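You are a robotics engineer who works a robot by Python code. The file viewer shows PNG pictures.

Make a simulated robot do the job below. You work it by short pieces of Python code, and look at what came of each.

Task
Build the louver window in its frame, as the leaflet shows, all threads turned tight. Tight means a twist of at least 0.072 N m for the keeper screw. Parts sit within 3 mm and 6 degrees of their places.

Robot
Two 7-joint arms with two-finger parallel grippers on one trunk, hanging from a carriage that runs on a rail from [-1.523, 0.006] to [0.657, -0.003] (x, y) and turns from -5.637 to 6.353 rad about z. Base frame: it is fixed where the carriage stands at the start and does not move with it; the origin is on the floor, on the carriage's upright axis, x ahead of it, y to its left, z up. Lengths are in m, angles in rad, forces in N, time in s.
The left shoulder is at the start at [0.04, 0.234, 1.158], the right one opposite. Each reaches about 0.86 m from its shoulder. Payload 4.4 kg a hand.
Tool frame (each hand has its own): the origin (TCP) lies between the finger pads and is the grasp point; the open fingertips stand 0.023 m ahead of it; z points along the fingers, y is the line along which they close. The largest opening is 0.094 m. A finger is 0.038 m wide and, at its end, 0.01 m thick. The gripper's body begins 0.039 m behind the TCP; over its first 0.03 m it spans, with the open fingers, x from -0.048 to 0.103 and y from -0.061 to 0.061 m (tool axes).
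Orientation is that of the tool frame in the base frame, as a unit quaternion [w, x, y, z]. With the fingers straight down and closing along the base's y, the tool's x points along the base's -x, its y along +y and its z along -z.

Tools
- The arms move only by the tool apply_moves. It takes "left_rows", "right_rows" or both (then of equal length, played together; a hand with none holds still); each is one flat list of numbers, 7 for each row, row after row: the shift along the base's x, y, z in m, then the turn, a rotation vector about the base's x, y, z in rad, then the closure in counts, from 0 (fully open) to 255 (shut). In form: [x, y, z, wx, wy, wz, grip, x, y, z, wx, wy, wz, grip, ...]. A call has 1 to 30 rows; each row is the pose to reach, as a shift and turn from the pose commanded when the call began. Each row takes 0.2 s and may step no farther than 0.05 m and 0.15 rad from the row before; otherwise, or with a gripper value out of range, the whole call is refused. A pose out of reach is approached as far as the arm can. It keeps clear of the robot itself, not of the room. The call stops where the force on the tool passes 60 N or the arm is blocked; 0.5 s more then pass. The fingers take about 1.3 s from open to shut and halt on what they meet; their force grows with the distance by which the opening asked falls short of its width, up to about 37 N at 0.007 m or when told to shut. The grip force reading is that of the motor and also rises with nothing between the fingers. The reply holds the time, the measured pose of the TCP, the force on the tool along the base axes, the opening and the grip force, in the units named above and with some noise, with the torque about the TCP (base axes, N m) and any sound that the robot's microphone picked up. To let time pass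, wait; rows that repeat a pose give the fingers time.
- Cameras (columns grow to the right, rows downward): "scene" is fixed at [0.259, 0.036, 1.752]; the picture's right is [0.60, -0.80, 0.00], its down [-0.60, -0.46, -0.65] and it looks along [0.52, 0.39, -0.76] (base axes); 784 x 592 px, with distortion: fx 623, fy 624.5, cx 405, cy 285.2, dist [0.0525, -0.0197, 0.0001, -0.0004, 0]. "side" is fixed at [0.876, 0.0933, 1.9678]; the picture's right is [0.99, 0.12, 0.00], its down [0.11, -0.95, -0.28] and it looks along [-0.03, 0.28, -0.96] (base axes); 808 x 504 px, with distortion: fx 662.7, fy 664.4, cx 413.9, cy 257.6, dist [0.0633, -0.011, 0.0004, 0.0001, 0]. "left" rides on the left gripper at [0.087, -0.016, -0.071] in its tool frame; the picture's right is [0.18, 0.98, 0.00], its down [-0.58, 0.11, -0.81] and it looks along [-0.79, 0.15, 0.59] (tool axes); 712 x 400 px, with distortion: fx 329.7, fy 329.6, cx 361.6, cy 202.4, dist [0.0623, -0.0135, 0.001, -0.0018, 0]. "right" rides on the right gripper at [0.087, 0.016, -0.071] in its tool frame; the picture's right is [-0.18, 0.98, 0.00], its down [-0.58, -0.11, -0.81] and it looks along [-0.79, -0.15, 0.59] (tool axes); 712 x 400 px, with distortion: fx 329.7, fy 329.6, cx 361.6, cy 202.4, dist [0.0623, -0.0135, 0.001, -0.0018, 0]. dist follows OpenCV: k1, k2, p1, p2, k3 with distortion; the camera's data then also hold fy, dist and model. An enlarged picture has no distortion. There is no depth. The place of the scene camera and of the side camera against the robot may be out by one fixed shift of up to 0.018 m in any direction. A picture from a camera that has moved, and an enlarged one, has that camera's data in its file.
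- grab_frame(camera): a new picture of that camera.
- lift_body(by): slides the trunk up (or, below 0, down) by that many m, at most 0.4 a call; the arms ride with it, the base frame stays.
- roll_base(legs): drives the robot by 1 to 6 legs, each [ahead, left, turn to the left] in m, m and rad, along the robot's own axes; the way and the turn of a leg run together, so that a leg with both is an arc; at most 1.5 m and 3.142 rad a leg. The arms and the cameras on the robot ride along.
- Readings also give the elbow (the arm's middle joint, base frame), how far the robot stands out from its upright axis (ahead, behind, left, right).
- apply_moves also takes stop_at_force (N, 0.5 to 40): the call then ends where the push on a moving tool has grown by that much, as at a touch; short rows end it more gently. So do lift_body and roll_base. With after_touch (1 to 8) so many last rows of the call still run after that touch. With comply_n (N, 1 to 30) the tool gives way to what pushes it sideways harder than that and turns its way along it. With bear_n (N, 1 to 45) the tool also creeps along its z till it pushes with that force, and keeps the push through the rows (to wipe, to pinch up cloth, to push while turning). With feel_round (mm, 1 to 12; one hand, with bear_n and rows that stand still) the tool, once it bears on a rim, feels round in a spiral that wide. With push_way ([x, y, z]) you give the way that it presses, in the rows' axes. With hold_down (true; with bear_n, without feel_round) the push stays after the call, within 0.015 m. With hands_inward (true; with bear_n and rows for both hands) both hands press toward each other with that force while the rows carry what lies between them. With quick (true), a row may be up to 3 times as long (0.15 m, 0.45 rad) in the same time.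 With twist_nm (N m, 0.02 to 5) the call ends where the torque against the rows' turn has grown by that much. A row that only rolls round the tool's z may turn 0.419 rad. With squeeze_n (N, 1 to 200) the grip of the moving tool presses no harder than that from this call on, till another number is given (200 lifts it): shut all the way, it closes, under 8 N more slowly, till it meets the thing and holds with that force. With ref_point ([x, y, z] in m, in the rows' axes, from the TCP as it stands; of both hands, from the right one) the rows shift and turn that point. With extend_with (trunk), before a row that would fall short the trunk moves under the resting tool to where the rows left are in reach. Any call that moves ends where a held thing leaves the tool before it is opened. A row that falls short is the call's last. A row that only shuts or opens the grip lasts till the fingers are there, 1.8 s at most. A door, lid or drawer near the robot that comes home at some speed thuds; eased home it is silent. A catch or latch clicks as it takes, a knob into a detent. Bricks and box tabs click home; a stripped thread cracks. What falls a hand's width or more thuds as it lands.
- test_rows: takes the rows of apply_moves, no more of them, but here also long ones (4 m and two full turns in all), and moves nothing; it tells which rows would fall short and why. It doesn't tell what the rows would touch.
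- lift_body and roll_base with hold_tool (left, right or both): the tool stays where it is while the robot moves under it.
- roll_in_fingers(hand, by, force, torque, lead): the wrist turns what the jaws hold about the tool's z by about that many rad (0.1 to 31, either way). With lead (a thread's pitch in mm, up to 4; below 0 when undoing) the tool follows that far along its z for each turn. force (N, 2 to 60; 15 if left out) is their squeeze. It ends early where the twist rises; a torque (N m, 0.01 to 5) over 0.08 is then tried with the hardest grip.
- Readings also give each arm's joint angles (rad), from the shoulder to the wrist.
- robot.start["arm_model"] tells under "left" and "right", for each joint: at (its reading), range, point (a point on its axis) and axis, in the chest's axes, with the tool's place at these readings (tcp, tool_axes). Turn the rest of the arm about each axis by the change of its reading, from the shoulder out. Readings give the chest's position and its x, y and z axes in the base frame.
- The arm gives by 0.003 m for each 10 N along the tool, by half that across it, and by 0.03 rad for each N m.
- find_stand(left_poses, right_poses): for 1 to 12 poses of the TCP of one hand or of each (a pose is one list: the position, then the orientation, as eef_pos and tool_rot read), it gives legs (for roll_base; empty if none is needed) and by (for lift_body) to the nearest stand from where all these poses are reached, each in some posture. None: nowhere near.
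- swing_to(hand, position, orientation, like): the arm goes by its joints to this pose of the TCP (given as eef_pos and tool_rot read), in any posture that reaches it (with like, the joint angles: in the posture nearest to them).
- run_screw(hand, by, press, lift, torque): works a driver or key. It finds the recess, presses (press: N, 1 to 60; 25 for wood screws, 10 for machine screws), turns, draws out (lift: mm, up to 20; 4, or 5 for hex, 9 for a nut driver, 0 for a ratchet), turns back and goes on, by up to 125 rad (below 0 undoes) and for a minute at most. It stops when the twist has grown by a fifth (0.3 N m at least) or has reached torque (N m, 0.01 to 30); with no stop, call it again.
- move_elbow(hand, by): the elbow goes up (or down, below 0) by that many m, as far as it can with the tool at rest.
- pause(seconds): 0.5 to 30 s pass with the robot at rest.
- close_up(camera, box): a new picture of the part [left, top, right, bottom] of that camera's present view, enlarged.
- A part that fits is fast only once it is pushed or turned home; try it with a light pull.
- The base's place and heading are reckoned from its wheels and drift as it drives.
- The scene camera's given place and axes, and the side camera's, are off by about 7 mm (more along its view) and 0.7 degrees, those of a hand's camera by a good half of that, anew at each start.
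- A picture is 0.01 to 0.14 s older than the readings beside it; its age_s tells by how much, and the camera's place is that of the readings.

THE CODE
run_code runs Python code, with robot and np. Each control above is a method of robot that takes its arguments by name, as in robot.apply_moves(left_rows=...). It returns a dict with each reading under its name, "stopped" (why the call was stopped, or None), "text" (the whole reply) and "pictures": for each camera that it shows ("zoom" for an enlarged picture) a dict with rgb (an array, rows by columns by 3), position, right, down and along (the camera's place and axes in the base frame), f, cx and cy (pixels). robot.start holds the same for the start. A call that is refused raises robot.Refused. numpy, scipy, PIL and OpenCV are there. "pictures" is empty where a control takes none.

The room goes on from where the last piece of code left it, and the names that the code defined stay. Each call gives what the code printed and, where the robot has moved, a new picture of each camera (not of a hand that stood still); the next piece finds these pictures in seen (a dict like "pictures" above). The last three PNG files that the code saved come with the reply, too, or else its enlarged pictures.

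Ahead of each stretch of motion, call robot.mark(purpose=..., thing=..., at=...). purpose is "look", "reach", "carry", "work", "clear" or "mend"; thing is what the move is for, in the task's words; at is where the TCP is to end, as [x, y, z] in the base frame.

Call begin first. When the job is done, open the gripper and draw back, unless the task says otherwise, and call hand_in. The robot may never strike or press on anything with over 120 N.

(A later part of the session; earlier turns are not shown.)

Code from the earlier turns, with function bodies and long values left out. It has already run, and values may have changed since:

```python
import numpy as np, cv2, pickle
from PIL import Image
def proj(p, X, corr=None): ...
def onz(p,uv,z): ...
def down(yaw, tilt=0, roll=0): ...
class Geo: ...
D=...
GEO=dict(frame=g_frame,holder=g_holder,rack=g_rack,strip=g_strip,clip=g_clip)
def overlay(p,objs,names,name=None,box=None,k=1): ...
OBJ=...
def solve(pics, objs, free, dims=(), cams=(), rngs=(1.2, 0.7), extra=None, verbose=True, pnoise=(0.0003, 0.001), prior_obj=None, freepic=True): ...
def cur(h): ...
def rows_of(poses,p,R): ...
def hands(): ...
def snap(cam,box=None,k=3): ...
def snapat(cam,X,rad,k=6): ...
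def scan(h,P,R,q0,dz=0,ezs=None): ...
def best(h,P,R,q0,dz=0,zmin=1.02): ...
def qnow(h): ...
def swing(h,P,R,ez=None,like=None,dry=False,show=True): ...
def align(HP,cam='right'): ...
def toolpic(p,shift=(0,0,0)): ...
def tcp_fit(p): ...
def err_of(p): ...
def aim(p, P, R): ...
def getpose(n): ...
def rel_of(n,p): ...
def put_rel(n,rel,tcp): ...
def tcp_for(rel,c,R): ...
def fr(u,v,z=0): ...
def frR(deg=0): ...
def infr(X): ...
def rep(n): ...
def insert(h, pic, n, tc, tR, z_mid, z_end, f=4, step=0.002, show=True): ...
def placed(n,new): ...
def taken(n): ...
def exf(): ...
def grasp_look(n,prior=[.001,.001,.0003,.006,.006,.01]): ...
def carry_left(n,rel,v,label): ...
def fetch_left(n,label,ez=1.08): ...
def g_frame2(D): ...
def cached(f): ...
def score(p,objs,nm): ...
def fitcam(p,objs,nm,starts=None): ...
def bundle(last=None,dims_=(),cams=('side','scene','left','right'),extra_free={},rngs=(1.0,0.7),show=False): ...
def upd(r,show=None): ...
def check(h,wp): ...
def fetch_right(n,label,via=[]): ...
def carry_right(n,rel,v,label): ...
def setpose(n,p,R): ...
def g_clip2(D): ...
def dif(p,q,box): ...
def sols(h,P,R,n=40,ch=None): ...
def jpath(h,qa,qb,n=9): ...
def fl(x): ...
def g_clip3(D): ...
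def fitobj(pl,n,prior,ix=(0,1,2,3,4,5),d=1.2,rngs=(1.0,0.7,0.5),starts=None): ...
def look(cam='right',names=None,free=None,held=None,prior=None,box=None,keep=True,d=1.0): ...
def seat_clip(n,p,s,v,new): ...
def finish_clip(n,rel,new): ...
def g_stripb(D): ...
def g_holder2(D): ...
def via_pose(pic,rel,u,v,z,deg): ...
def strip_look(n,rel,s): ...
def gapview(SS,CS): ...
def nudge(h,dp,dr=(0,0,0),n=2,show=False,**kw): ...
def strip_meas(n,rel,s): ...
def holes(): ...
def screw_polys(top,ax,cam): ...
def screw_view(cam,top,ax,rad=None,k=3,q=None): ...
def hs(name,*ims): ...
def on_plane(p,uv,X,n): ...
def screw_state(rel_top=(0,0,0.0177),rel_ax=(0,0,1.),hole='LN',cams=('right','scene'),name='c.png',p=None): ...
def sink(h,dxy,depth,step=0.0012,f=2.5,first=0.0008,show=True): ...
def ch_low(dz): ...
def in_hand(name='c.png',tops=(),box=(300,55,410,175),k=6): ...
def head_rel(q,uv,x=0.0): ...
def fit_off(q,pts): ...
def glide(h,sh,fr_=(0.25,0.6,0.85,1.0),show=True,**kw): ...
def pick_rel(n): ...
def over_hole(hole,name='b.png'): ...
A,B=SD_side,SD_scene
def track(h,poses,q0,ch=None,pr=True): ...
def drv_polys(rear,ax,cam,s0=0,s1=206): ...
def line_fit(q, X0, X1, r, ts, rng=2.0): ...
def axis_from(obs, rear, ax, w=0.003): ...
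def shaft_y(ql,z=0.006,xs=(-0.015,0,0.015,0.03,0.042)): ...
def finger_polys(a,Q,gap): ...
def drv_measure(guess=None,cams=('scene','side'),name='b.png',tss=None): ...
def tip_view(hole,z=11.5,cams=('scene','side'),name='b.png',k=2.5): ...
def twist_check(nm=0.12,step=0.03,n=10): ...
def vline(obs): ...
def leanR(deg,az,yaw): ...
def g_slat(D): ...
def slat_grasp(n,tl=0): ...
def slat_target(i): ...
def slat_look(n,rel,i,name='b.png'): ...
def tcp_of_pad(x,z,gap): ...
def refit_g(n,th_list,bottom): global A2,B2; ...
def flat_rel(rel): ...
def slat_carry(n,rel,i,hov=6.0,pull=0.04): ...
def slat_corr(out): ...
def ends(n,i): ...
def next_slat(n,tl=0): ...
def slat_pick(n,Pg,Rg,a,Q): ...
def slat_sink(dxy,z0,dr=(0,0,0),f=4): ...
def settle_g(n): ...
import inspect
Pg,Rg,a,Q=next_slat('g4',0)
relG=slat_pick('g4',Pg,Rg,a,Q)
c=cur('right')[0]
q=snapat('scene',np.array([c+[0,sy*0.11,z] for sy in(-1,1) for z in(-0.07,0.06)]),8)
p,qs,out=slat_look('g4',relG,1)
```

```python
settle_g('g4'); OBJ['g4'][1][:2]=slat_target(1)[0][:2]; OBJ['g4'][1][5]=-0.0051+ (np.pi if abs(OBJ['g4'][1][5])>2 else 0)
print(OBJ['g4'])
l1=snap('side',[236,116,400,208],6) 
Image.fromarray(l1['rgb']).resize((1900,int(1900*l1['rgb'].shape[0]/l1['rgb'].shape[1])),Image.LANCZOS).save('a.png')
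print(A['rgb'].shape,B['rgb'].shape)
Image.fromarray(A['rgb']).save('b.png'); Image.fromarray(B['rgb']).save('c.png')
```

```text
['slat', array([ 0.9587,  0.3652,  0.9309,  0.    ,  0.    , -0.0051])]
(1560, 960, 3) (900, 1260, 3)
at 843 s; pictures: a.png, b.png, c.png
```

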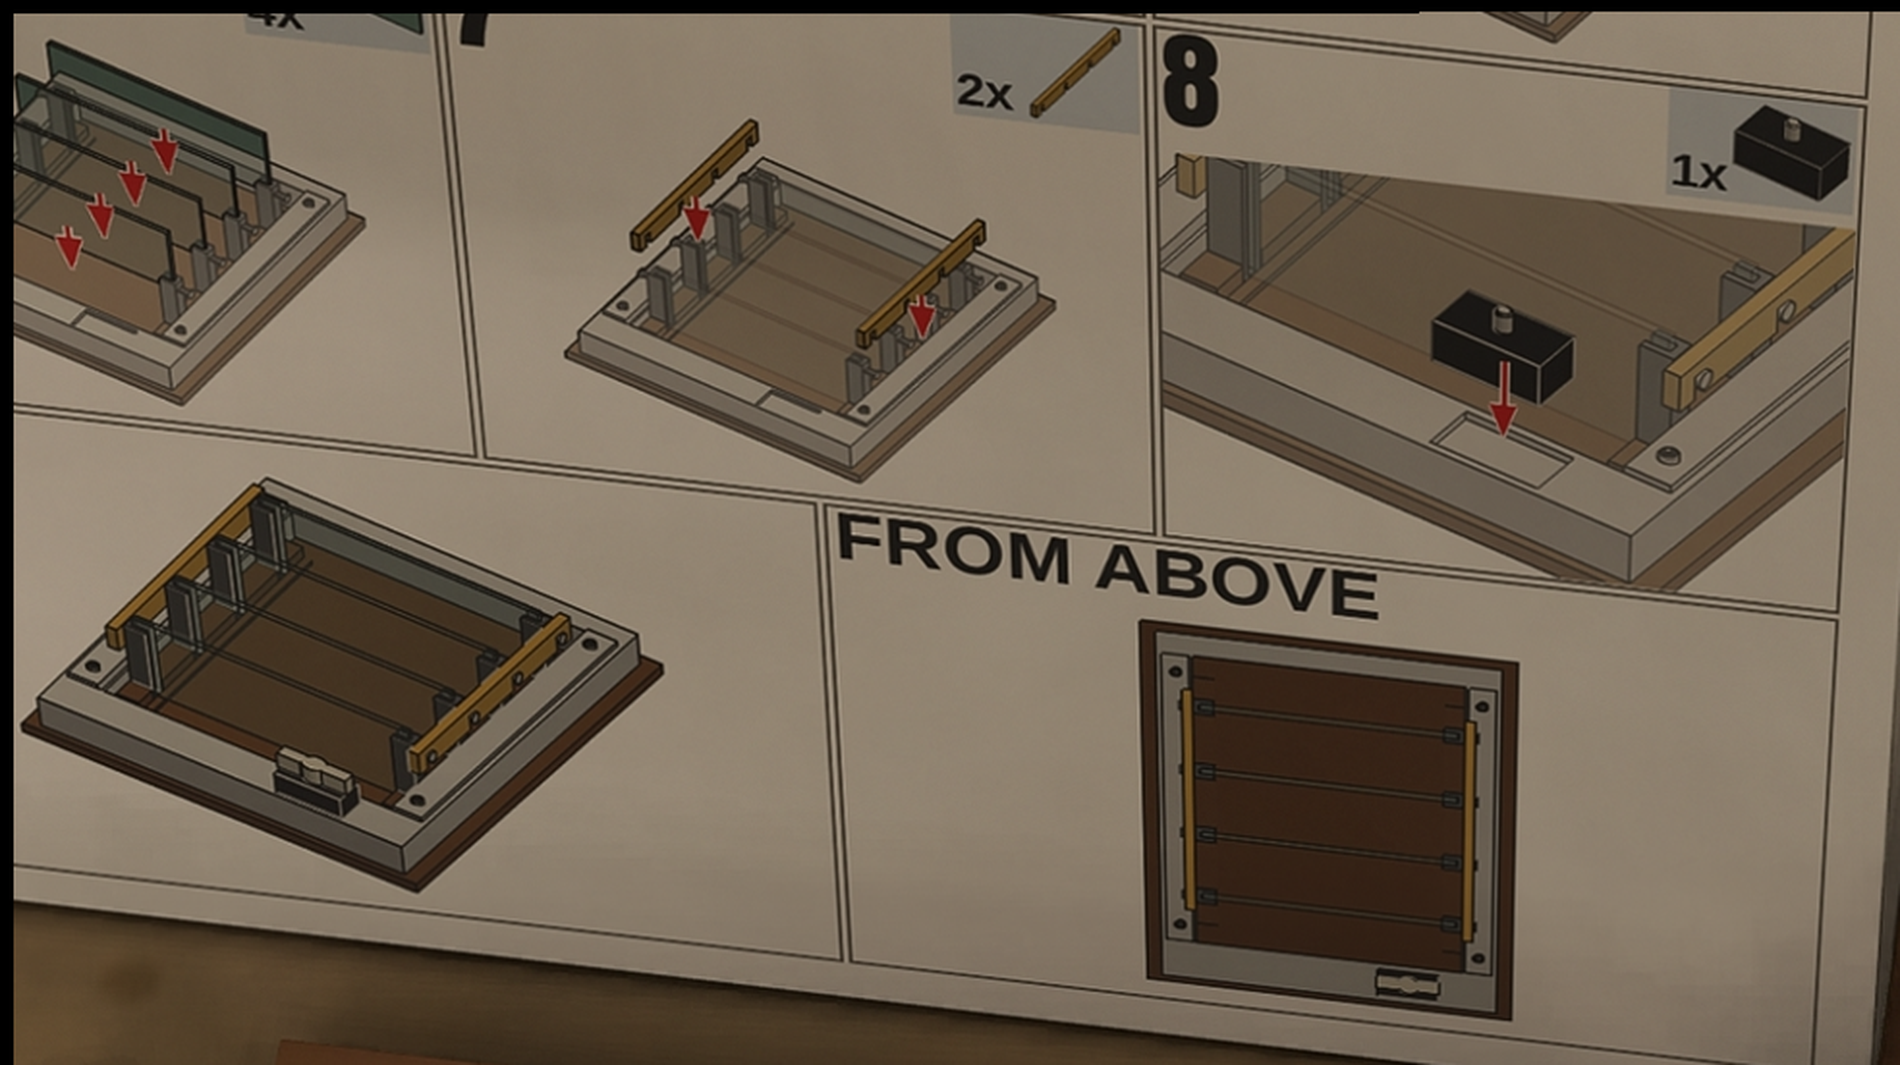

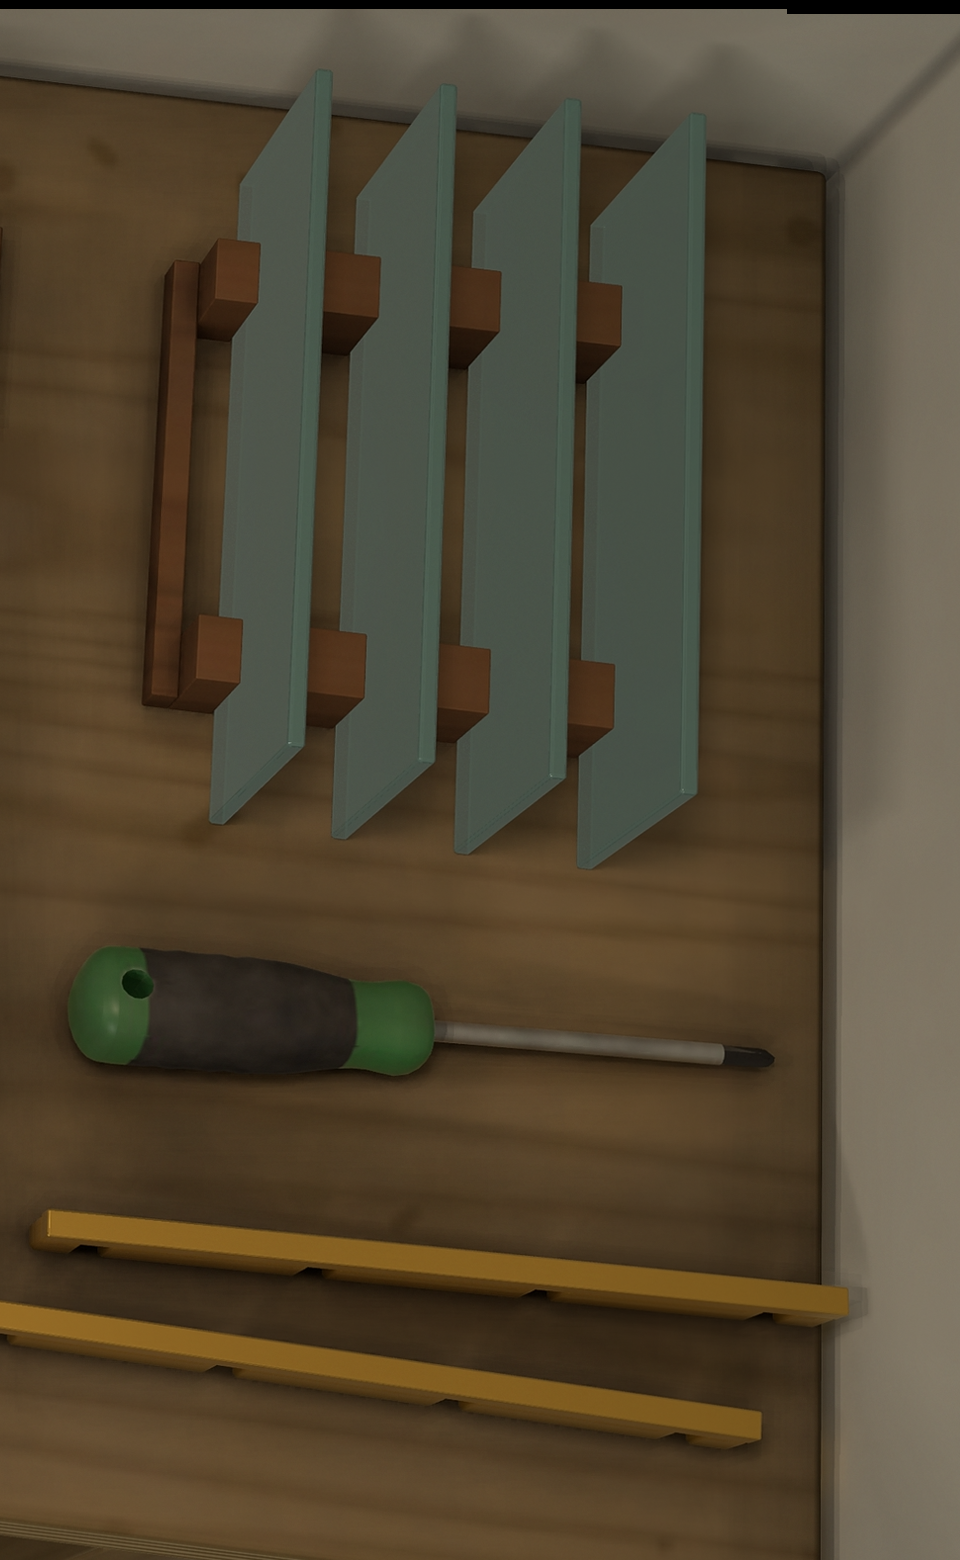

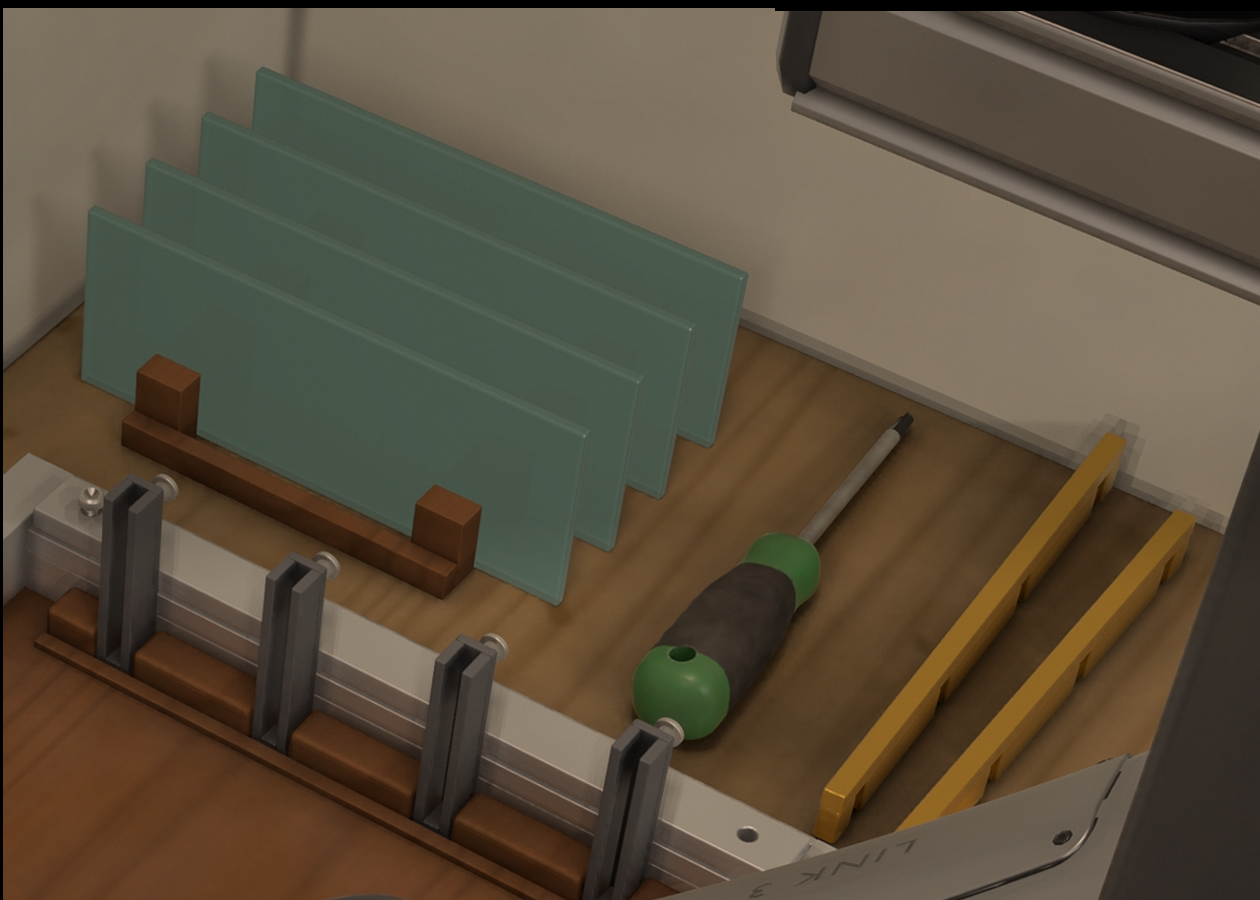

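```python
D.update(bl=111.5,bt=3.5,bh=21.0,bn=3.3,bd=11.0,bp=64.0)
_gb={}
def g_bar(D):
    k=tuple(D[x] for x in('bl','bt','bh','bn','bd','bp'))
    if k not in _gb:
        l,t,h,n,d,pt=k; g=Geo(); xs=[(i-1.5)*pt for i in range(4)]
        ed=[-l]+[x+s*n for x in xs for s in(-1,1)]+[l]
        for s in(-1,1):
            g.seg((-l,s*t,0),(l,s*t,0),28,.03); g.seg((s*l,-t,0),(s*l,t,0),3,.25); g.seg((s*l,-t,-h),(s*l,t,-h),2,.3)
            for e in(-1,1): g.seg((e*l,s*t,0),(e*l,s*t,-h),4,.15)
            for i in range(5): g.seg((ed[2*i],s*t,-h),(ed[2*i+1],s*t,-h),5 if 0<i<4 else 1,.15)
            for x in xs:
                for e in(-1,1): g.seg((x+e*n,s*t,-h),(x+e*n,s*t,-h+d),3,.25)
                g.seg((x-n,s*t,-h+d),(x+n,s*t,-h+d),2,.3)
        g.box(-l,l,-t,t,-h+d,0)
        for i in range(5): g.box(ed[2*i],ed[2*i+1],-t,t,-h,-h+d)
        if len(_gb)>50: _gb.clear()
        _gb[k]=g.out()
    return _gb[k]
GEO['bar']=g_bar
OBJ['b1']=['bar',np.array([1.249,0.3297,0.861,0,0,0.0224])]
e2=np.array([1.3361,0.294]); 
pts=np.array([[x,y,z] for x in(1.09,1.37) for y in(0.27,0.345) for z in(0.84,0.865)])
A2=snapat('side',pts,8); B2=snapat('scene',pts,8)
a1=onz(A,(0,1314),0.861); a2=onz(A,(760,1425),0.861); print(a1,a2); dd=(a2-a1)/np.linalg.norm(a2-a1)
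OBJ['b2']=['bar',np.r_[a2-dd*0.1115,0,0,np.arctan2(dd[1],dd[0])]]
for q in(A,B,A2,B2): q['there']={'b1','b2'}
for n in('b1','b2'): print(fitobj([A,B,A2,B2],n,[0.001,0.001,0.001,0.002,0.002,0.01],(0,1,2,5))[:3],OBJ[n][1])
r=solve([A,B,A2,B2],OBJ,{'b1':(0,1,2,5),'b2':(0,1,2,5)},dims=('bl','bt','bh','bn','bd'),freepic=False)
print({k:round(D[k],2) for k in D if k[0]=='b'},OBJ['b1'][1],OBJ['b2'][1])
overlay(B2,OBJ,['b1','b2'],'a.png',None,2.5); overlay(A,OBJ,['b1','b2'],'b.png',[0,1150,960,1500],2)
```

```text
[1.1248 0.2991 0.861 ] [1.336  0.2938 0.861 ]
[np.float64(234.9), np.float64(229.1), np.float64(197.6)] [1.2489 0.3291 0.8609 0.     0.     0.0216]
[np.float64(210.9), np.float64(209.8), np.float64(207.8)] [ 1.2247  0.2964  0.8612  0.      0.     -0.0259]
Traceback (most recent call last):
  File "code171", line 29, in <module>
    r=solve([A,B,A2,B2],OBJ,{'b1':(0,1,2,5),'b2':(0,1,2,5)},dims=('bl','bt','bh','bn','bd'),freepic=False)
ValueError: too many values to unpack (expected 2)
at 843 s; pictures: 2137_zoom.png, 2138_zoom.png, 2139_zoom.png
```

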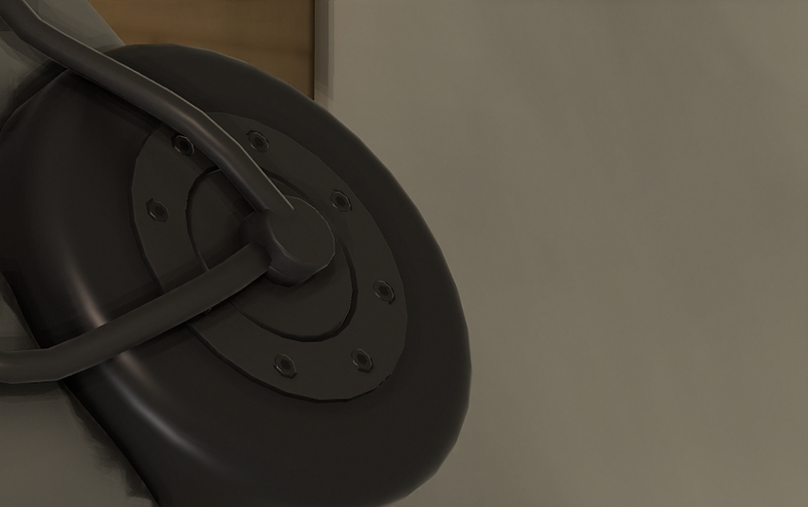

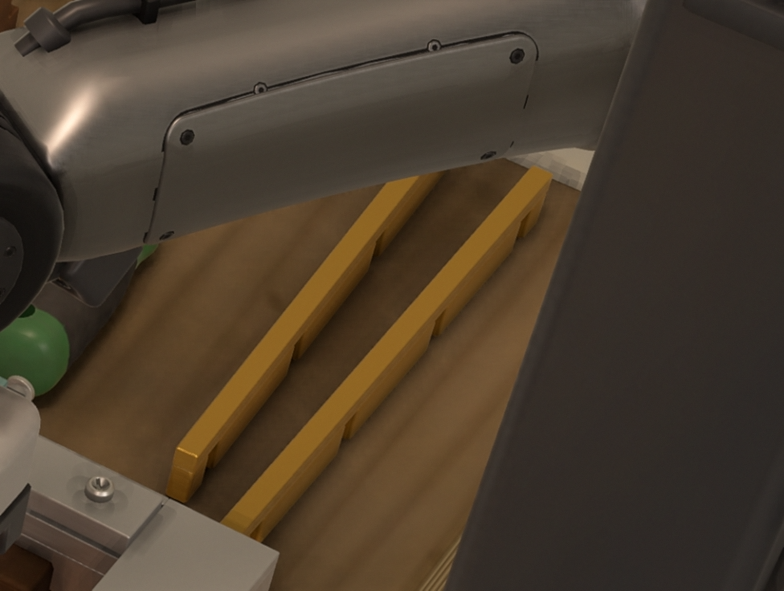

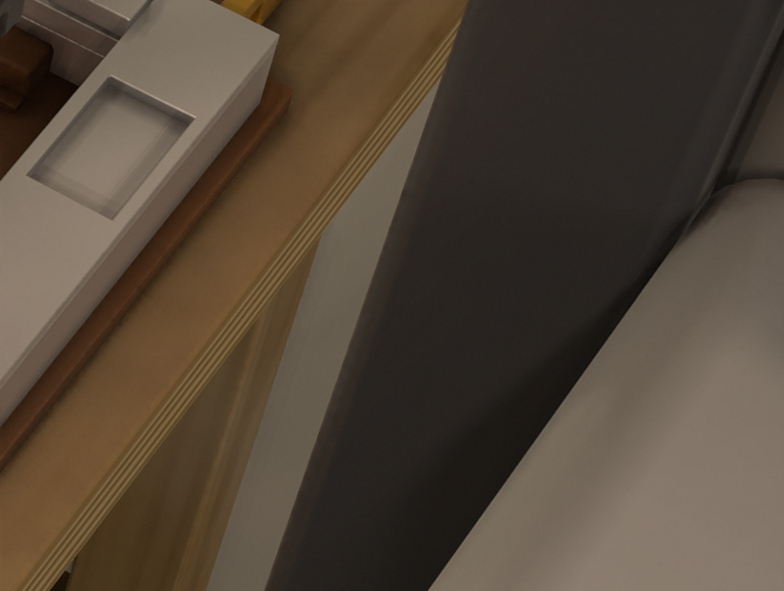

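```python
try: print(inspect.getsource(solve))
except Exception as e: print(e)
for fr__ in ([('b1',(0,1,2,5)),('b2',(0,1,2,5))],[(n,i) for n in('b1','b2') for i in(0,1,2,5)]):
    try:
        r=solve([A,B,A2,B2],OBJ,fr__,dims=('bl','bt','bh','bn','bd'),freepic=False); print('used',fr__); break
    except Exception as e: print('err',repr(e))
print({k:round(D[k],2) for k in D if k[0]=='b'},OBJ['b1'][1],OBJ['b2'][1])
overlay(B2,OBJ,['b1','b2'],'a.png',None,2); overlay(A,OBJ,['b1','b2'],'b.png',[0,1150,960,1500],2)
```

```text
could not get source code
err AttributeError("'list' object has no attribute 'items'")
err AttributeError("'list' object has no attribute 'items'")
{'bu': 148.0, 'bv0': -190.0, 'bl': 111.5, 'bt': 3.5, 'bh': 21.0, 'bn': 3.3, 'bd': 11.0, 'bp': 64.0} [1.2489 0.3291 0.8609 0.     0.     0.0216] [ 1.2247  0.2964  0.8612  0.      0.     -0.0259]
at 843 s; pictures: a.png, b.png
```

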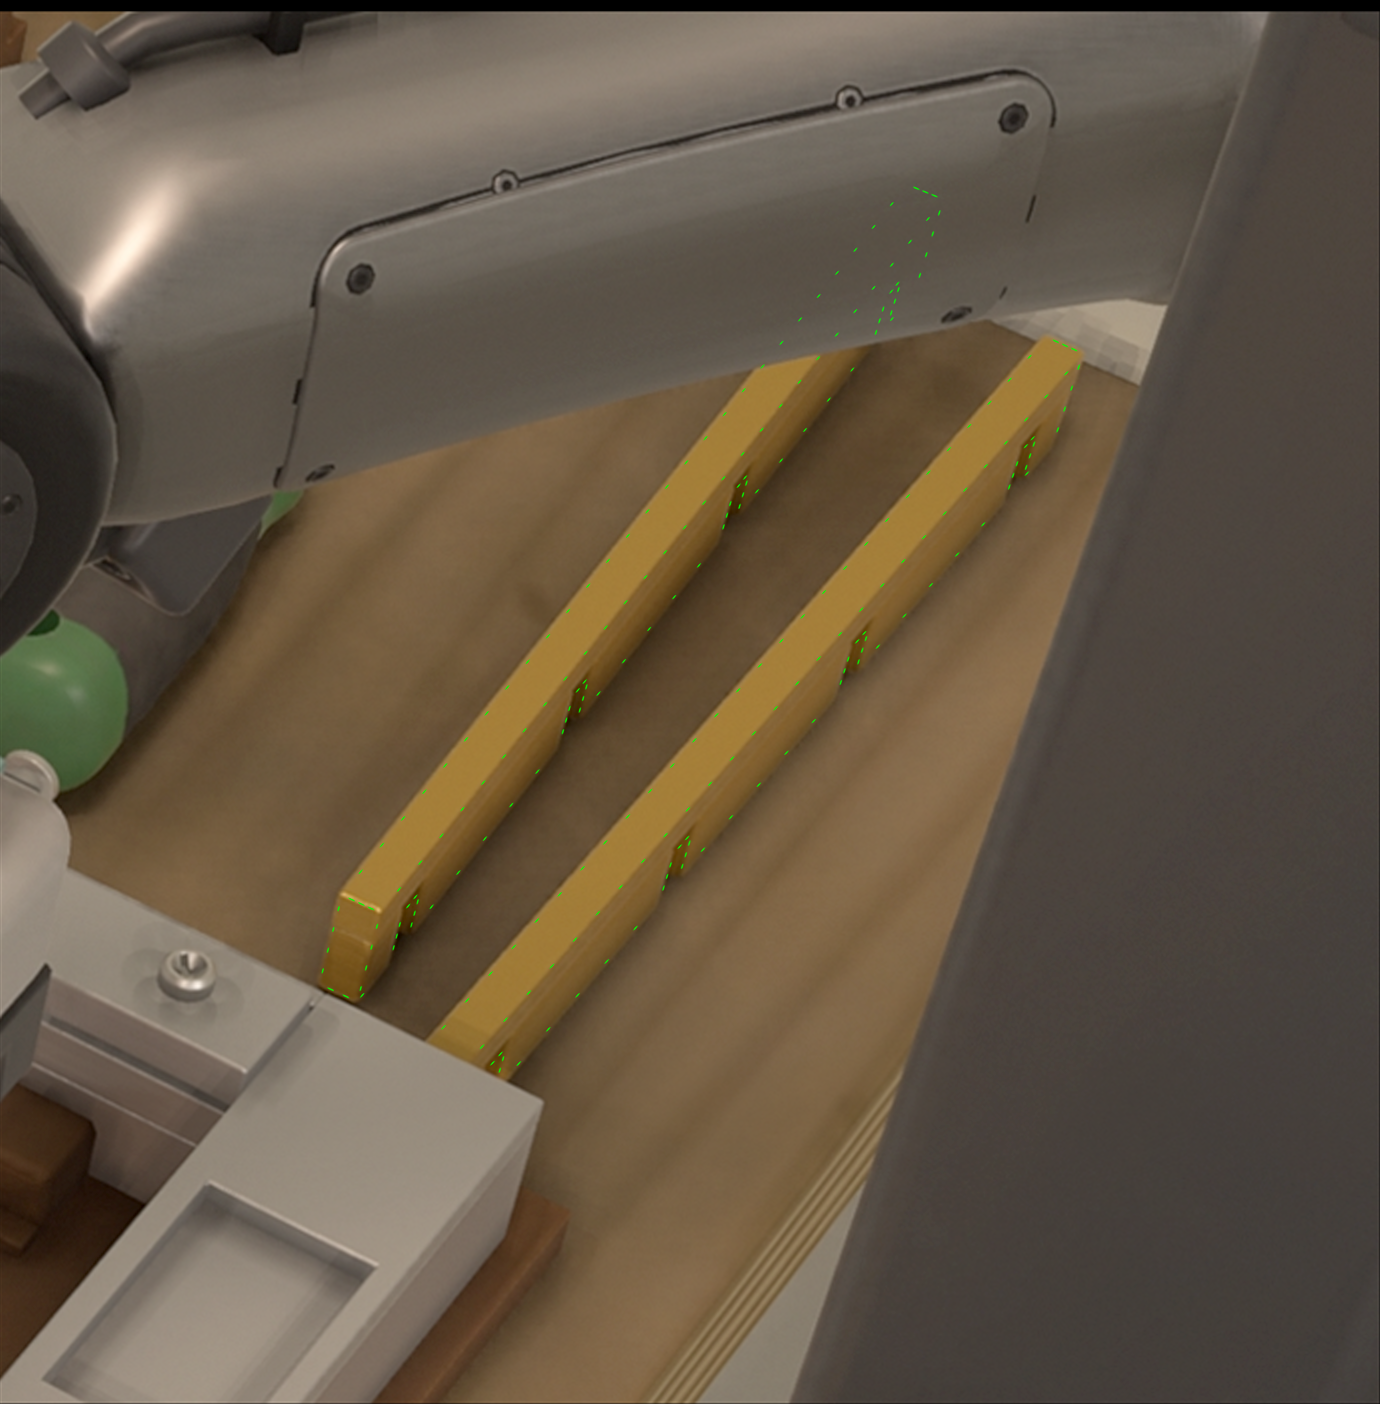

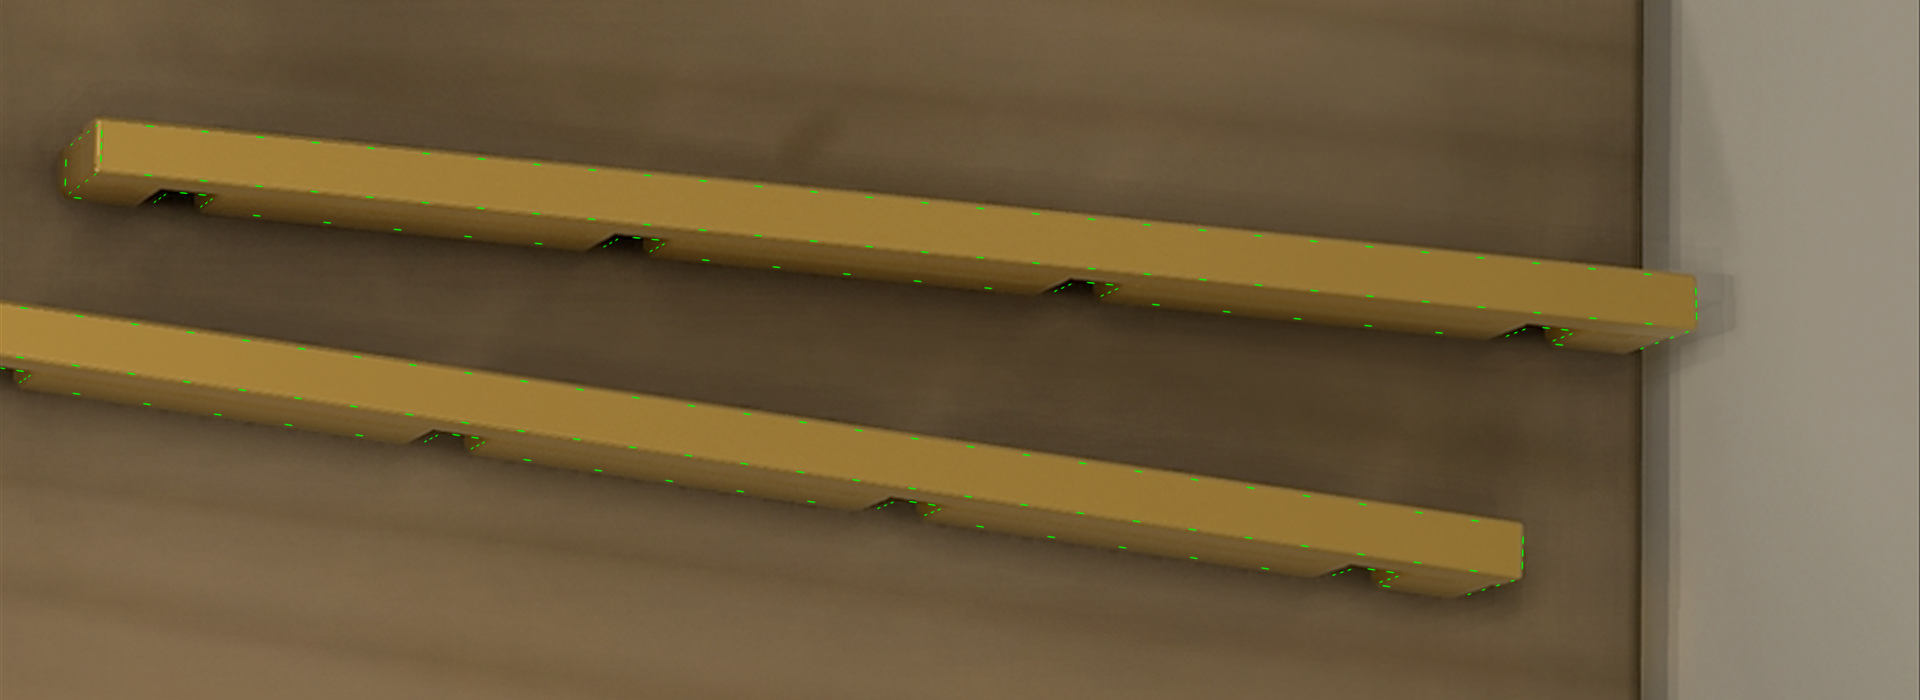

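```python
import dis
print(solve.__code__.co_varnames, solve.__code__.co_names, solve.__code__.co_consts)
pr=np.array([0.001,0.001,0.001,0.002,0.002,0.01])
try:
    r=solve([A,B,A2,B2],OBJ,{'b1':((0,1,2,5),pr),'b2':((0,1,2,5),pr)},dims=('bl','bt','bh','bn','bd'),freepic=False)
except Exception as e:
    import traceback; traceback.print_exc()
print({k:round(D[k],2) for k in D if k[0]=='b'},OBJ['b1'][1],OBJ['b2'][1]); print(D)
```

```text
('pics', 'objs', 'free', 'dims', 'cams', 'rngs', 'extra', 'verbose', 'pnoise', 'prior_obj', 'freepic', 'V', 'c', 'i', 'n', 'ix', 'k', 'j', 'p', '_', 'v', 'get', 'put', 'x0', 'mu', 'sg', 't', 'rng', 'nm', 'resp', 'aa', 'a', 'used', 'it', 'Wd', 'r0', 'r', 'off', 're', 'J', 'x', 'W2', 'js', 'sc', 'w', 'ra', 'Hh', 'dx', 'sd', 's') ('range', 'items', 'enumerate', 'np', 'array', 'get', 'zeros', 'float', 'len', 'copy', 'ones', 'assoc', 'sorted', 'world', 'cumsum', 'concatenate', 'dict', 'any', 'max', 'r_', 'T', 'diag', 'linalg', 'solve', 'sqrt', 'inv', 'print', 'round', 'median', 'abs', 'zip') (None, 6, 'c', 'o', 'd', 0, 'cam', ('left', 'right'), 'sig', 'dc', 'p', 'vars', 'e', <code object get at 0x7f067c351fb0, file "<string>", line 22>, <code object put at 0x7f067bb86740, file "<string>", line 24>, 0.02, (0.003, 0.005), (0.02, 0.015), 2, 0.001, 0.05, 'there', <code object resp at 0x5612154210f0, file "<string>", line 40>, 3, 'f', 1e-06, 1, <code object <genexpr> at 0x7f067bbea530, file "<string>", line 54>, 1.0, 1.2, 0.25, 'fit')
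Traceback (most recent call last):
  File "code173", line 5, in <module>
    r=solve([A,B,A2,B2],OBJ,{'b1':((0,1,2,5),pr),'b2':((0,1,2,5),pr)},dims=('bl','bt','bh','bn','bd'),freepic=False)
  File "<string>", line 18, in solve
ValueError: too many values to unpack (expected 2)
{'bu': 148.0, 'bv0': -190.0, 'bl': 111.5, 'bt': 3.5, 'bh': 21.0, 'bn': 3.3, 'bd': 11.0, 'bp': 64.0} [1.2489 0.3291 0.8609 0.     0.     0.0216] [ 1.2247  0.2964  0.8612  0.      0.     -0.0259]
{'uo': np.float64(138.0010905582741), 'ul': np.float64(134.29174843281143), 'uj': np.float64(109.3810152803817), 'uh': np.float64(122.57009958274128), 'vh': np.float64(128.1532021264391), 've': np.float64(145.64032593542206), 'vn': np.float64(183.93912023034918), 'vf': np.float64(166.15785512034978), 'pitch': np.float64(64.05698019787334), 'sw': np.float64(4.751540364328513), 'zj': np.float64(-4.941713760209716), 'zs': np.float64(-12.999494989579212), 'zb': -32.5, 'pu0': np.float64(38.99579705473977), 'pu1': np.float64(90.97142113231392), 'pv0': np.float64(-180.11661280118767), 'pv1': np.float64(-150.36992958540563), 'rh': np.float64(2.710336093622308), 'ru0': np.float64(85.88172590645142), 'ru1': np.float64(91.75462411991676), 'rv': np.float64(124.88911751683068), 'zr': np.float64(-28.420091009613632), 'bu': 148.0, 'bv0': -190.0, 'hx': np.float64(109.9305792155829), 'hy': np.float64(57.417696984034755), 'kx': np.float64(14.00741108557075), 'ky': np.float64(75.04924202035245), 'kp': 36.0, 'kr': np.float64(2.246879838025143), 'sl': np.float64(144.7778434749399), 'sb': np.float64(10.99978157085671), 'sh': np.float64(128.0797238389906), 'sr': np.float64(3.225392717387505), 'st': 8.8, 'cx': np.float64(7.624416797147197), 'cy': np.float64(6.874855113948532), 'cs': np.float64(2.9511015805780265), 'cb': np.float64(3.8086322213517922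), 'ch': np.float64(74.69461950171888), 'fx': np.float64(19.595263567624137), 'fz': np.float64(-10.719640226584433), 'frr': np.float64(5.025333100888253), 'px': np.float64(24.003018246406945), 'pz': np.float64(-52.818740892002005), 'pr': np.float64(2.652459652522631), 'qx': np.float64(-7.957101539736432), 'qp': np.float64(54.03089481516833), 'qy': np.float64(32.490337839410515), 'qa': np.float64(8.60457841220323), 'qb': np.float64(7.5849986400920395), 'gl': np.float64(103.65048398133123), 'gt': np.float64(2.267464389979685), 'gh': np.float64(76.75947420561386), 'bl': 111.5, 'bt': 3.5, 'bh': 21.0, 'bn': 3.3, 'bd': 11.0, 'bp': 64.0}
at 843 s; pictures: none, as the robot has not moved
```

```python
r=solve([(q,['b1','b2']) for q in (A,B,A2,B2)],OBJ,{'b1':(0,1,2,5),'b2':(0,1,2,5)},dims=('bl','bt','bh','bn','bd'),freepic=False)
print({k:round(D[k],2) for k in D if k[0]=='b'},OBJ['b1'][1],OBJ['b2'][1])
u=proj(B2,getpose('b2')[0]); overlay(B2,OBJ,['b1','b2'],'a.png',[150,150,560,560],4); overlay(A,OBJ,['b1','b2'],'b.png',[0,1150,960,1500],2)
for n in ('L1','L2','L3','L4','R1','R2','R3','R4'):
    c,R=getpose(n); print(n,(infr(c+R@np.array([D['cx'],0,D['fz']])*1e-3)).round(2),(infr(c+R@np.array([D['fx'],0,D['fz']])*1e-3)).round(2),OBJ[n][1][3:].round(3))
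```

```text
fit [('side', 221, 0.3), ('scene', 221, 0.33), ('side', 162, 0.48), ('scene', 205, 0.28)]
{'bu': 148.0, 'bv0': -190.0, 'bl': np.float64(111.79), 'bt': np.float64(3.84), 'bh': np.float64(21.74), 'bn': np.float64(3.87), 'bd': np.float64(13.7), 'bp': 64.0} [1.2483 0.3292 0.8616 0.     0.     0.0222] [ 1.2239  0.2965  0.8619  0.      0.     -0.0258]
L1 [-107.66  -95.61   32.28] [-119.63  -95.53   32.31] [-0.003  0.002  3.13 ]
L2 [-108.36  -31.91   32.22] [-120.33  -31.76   32.18] [ 0.003 -0.003  3.125]
L3 [-108.75   31.72   32.17] [-120.72   31.78   32.07] [ 0.007 -0.009  3.131]
L4 [-108.47   95.84   32.29] [-120.44   95.85   32.3 ] [-0.     0.001  3.136]
R1 [108.76 -96.37  32.41] [120.74 -96.29  32.48] [ 0.003 -0.006  0.001]
R2 [108.58 -32.25  32.36] [120.55 -32.21  32.36] [ 0.007 -0.    -0.002]
R3 [108.7  32.2  32.3] [120.67  32.21  32.31] [ 0.007 -0.001 -0.004]
R4 [108.64  96.43  32.3 ] [120.61  96.43  32.31] [ 0.006 -0.    -0.005]
at 843 s; pictures: a.png, b.png
```

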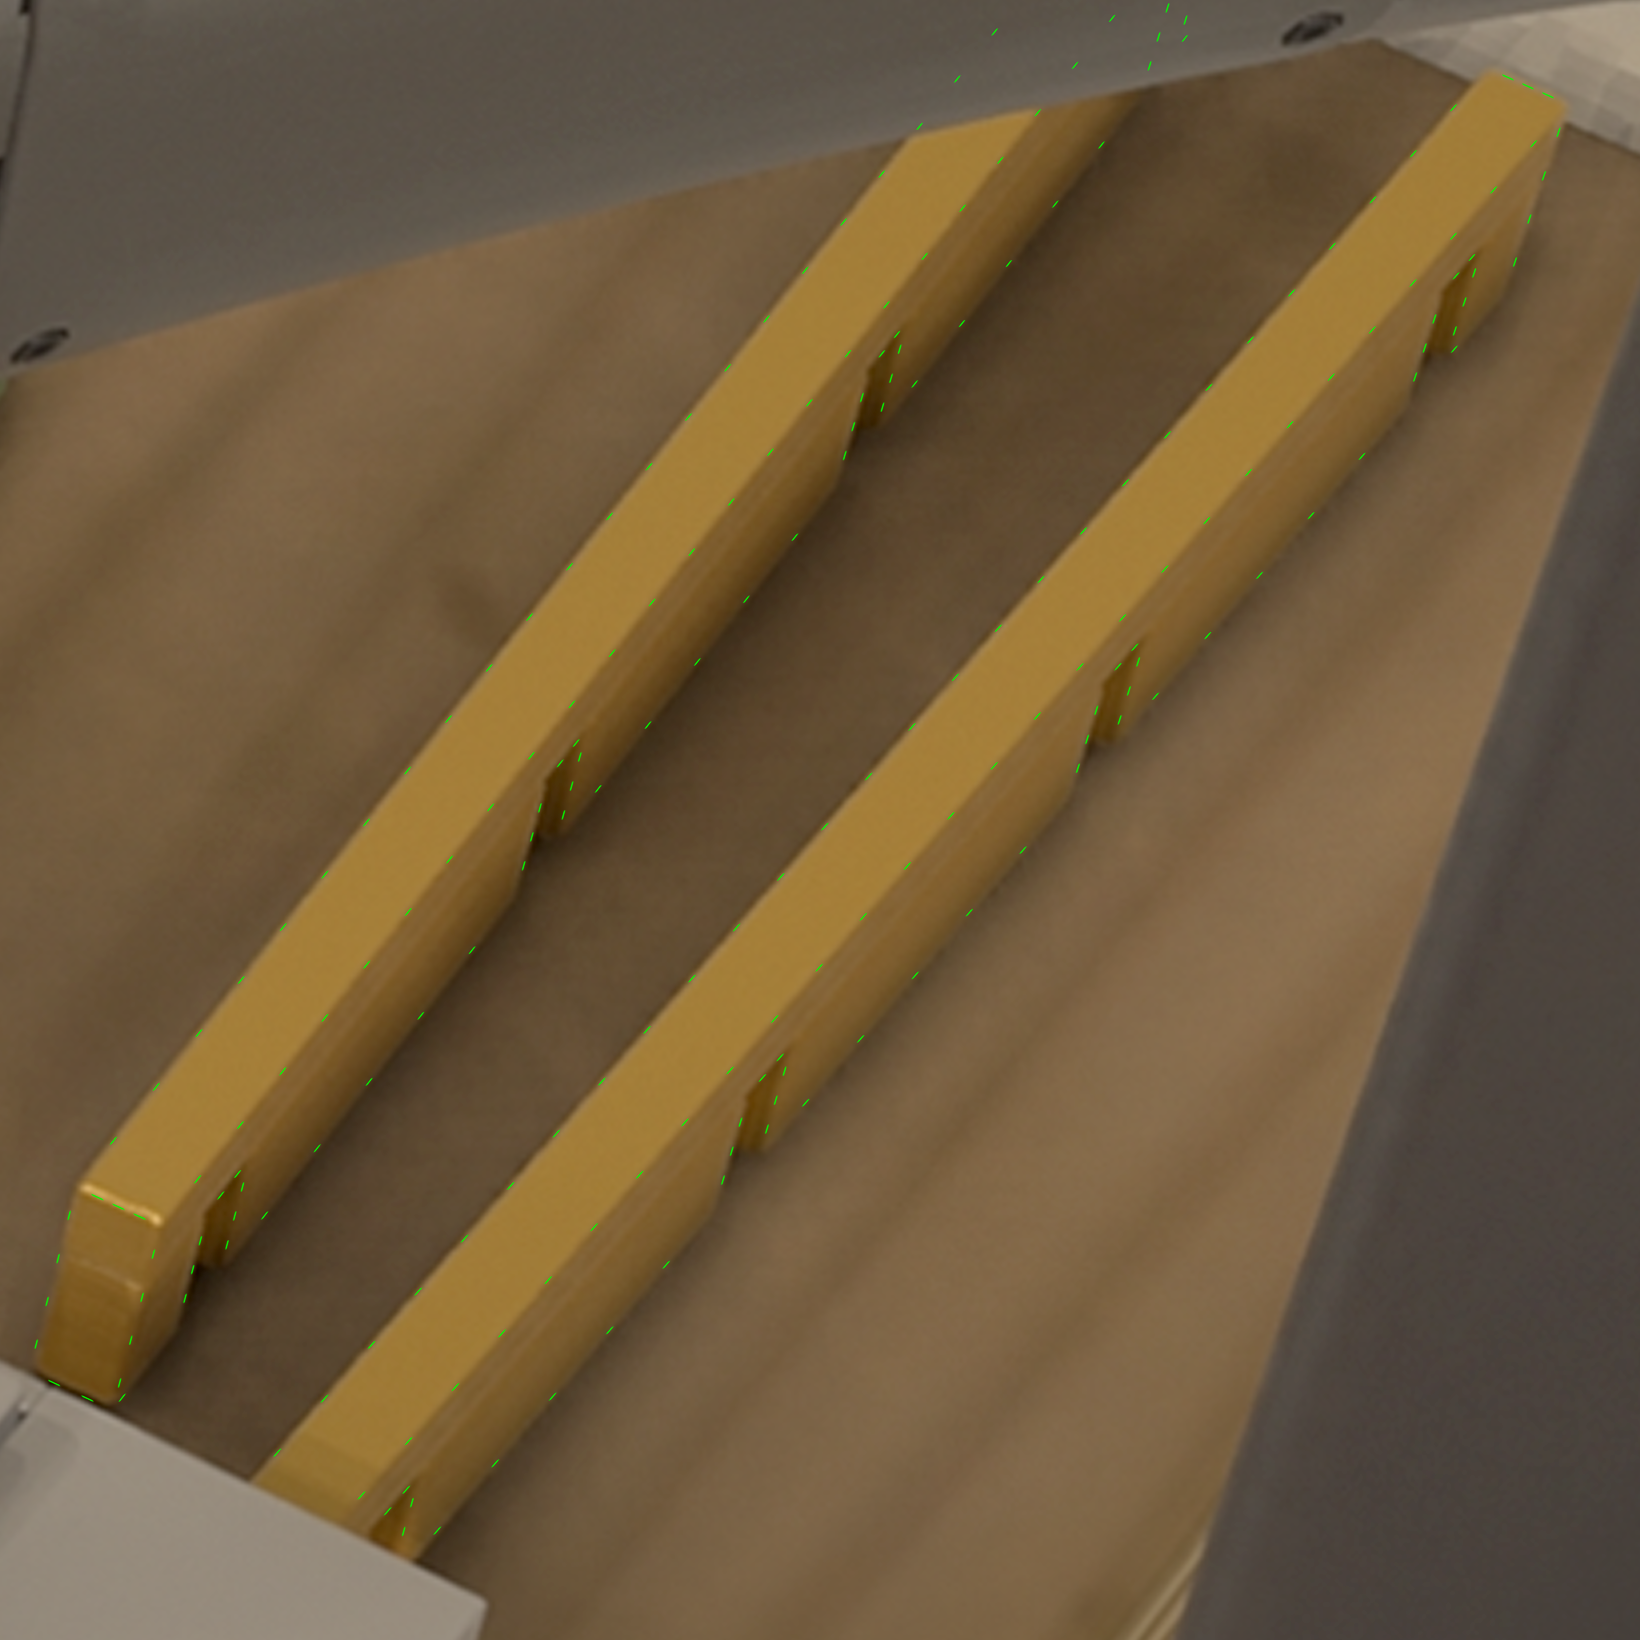

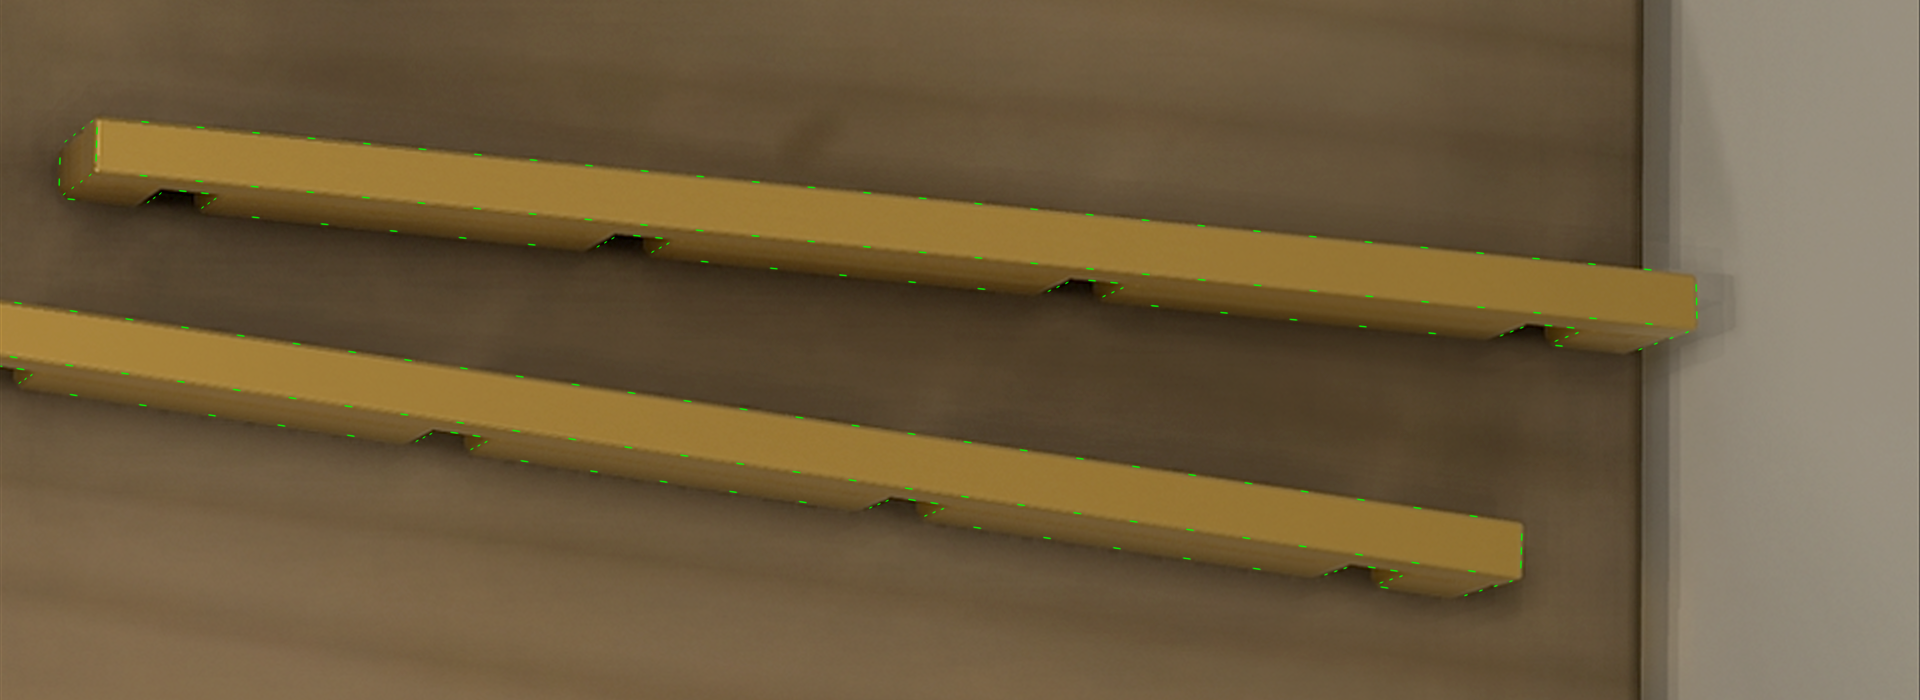

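```python
def bar_grasp(n,yaw):
    c,_=getpose(n); return c+[0,0,0.004],down(yaw+np.degrees(OBJ[n][1][5]))
P2,R2=bar_grasp('b2',0); P1,R1=bar_grasp('b1',-180)
PL=fr(-113.4,0,47); PR=fr(113.6,0,47); RP=down(-90.3)
up=np.array([0,0,1.])
p0,R0=cur('right')
poses=[(np.r_[p0[:2],0.978],R0),(P2+0.1*up,R2),(P2,R2),(P2+0.1*up,R2),(np.array([1.05,0.4,0.97]),down(-45)),(PL+0.04*up,RP),(PL,RP),(np.array([1.05,0.4,0.97]),down(-135)),(P1+0.1*up,R1),(P1,R1),(PR+0.04*up,RP),(PR,RP)]
track('right',poses,qnow('right'))
print(robot.test_rows(right_rows=rows_of([(a,b,0) for a,b in poses],p0,R0))['text'])
```

```text
r [0.959 0.365 0.978] [ 0.78  1.13 -1.03  2.26  1.21 -1.61 -0.56] m 0.26 e 0.000 el [1.22 0.17 1.14]
r [1.224 0.297 0.966] [ 0.75  1.73 -1.24  1.95  1.5  -1.07 -1.3 ] m 0.56 e 0.001 el [1.26 0.01 1.28]
r [1.224 0.297 0.866] [ 0.64  1.57 -1.34  1.8   1.38 -0.89 -1.27] m 0.71 e 0.000 el [1.26 0.05 1.24]
r [1.224 0.297 0.966] [ 0.73  1.73 -1.22  1.95  1.5  -1.07 -1.3 ] m 0.56 e 0.000 el [1.26 0.01 1.29]
r [1.05 0.4  0.97] [ 0.91  1.28 -1.18  2.05  1.3  -1.44 -0.06] m 0.47 e 0.001 el [1.24 0.14 1.18]
r [0.845 0.462 0.968] [ 1.06  0.74 -1.28  1.94  1.2  -1.64  1.12] m 0.37 e 0.001 el [1.12 0.29 1.12]
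r [0.845 0.462 0.928] [ 1.05  0.74 -1.37  1.89  1.16 -1.54  1.11] m 0.47 e 0.000 el [1.12 0.29 1.11]
r [1.05 0.4  0.97] [ 1.02  1.29 -1.3   2.05  1.32 -1.4   1.52] m 0.47 e 0.000 el [1.24 0.14 1.19]
r [1.248 0.329 0.966] [ 0.97  1.65 -1.39  1.81  1.51 -1.16  1.7 ] m 0.71 e 0.000 el [1.26 0.03 1.26]
r [1.248 0.329 0.866] [ 0.84  1.51 -1.48  1.66  1.46 -0.94  1.71] m 0.85 e 0.000 el [1.26 0.07 1.22]
r [1.072 0.461 0.968] [ 1.2   1.2  -1.46  1.81  1.38 -1.38  0.61] m 0.63 e 0.001 el [1.23 0.18 1.2 ]
r [1.072 0.461 0.928] [ 1.14  1.17 -1.49  1.76  1.34 -1.3   0.61] m 0.71 e 0.000 el [1.22 0.19 1.18]
every row is in reach
at 843 s; pictures: scene, side
```

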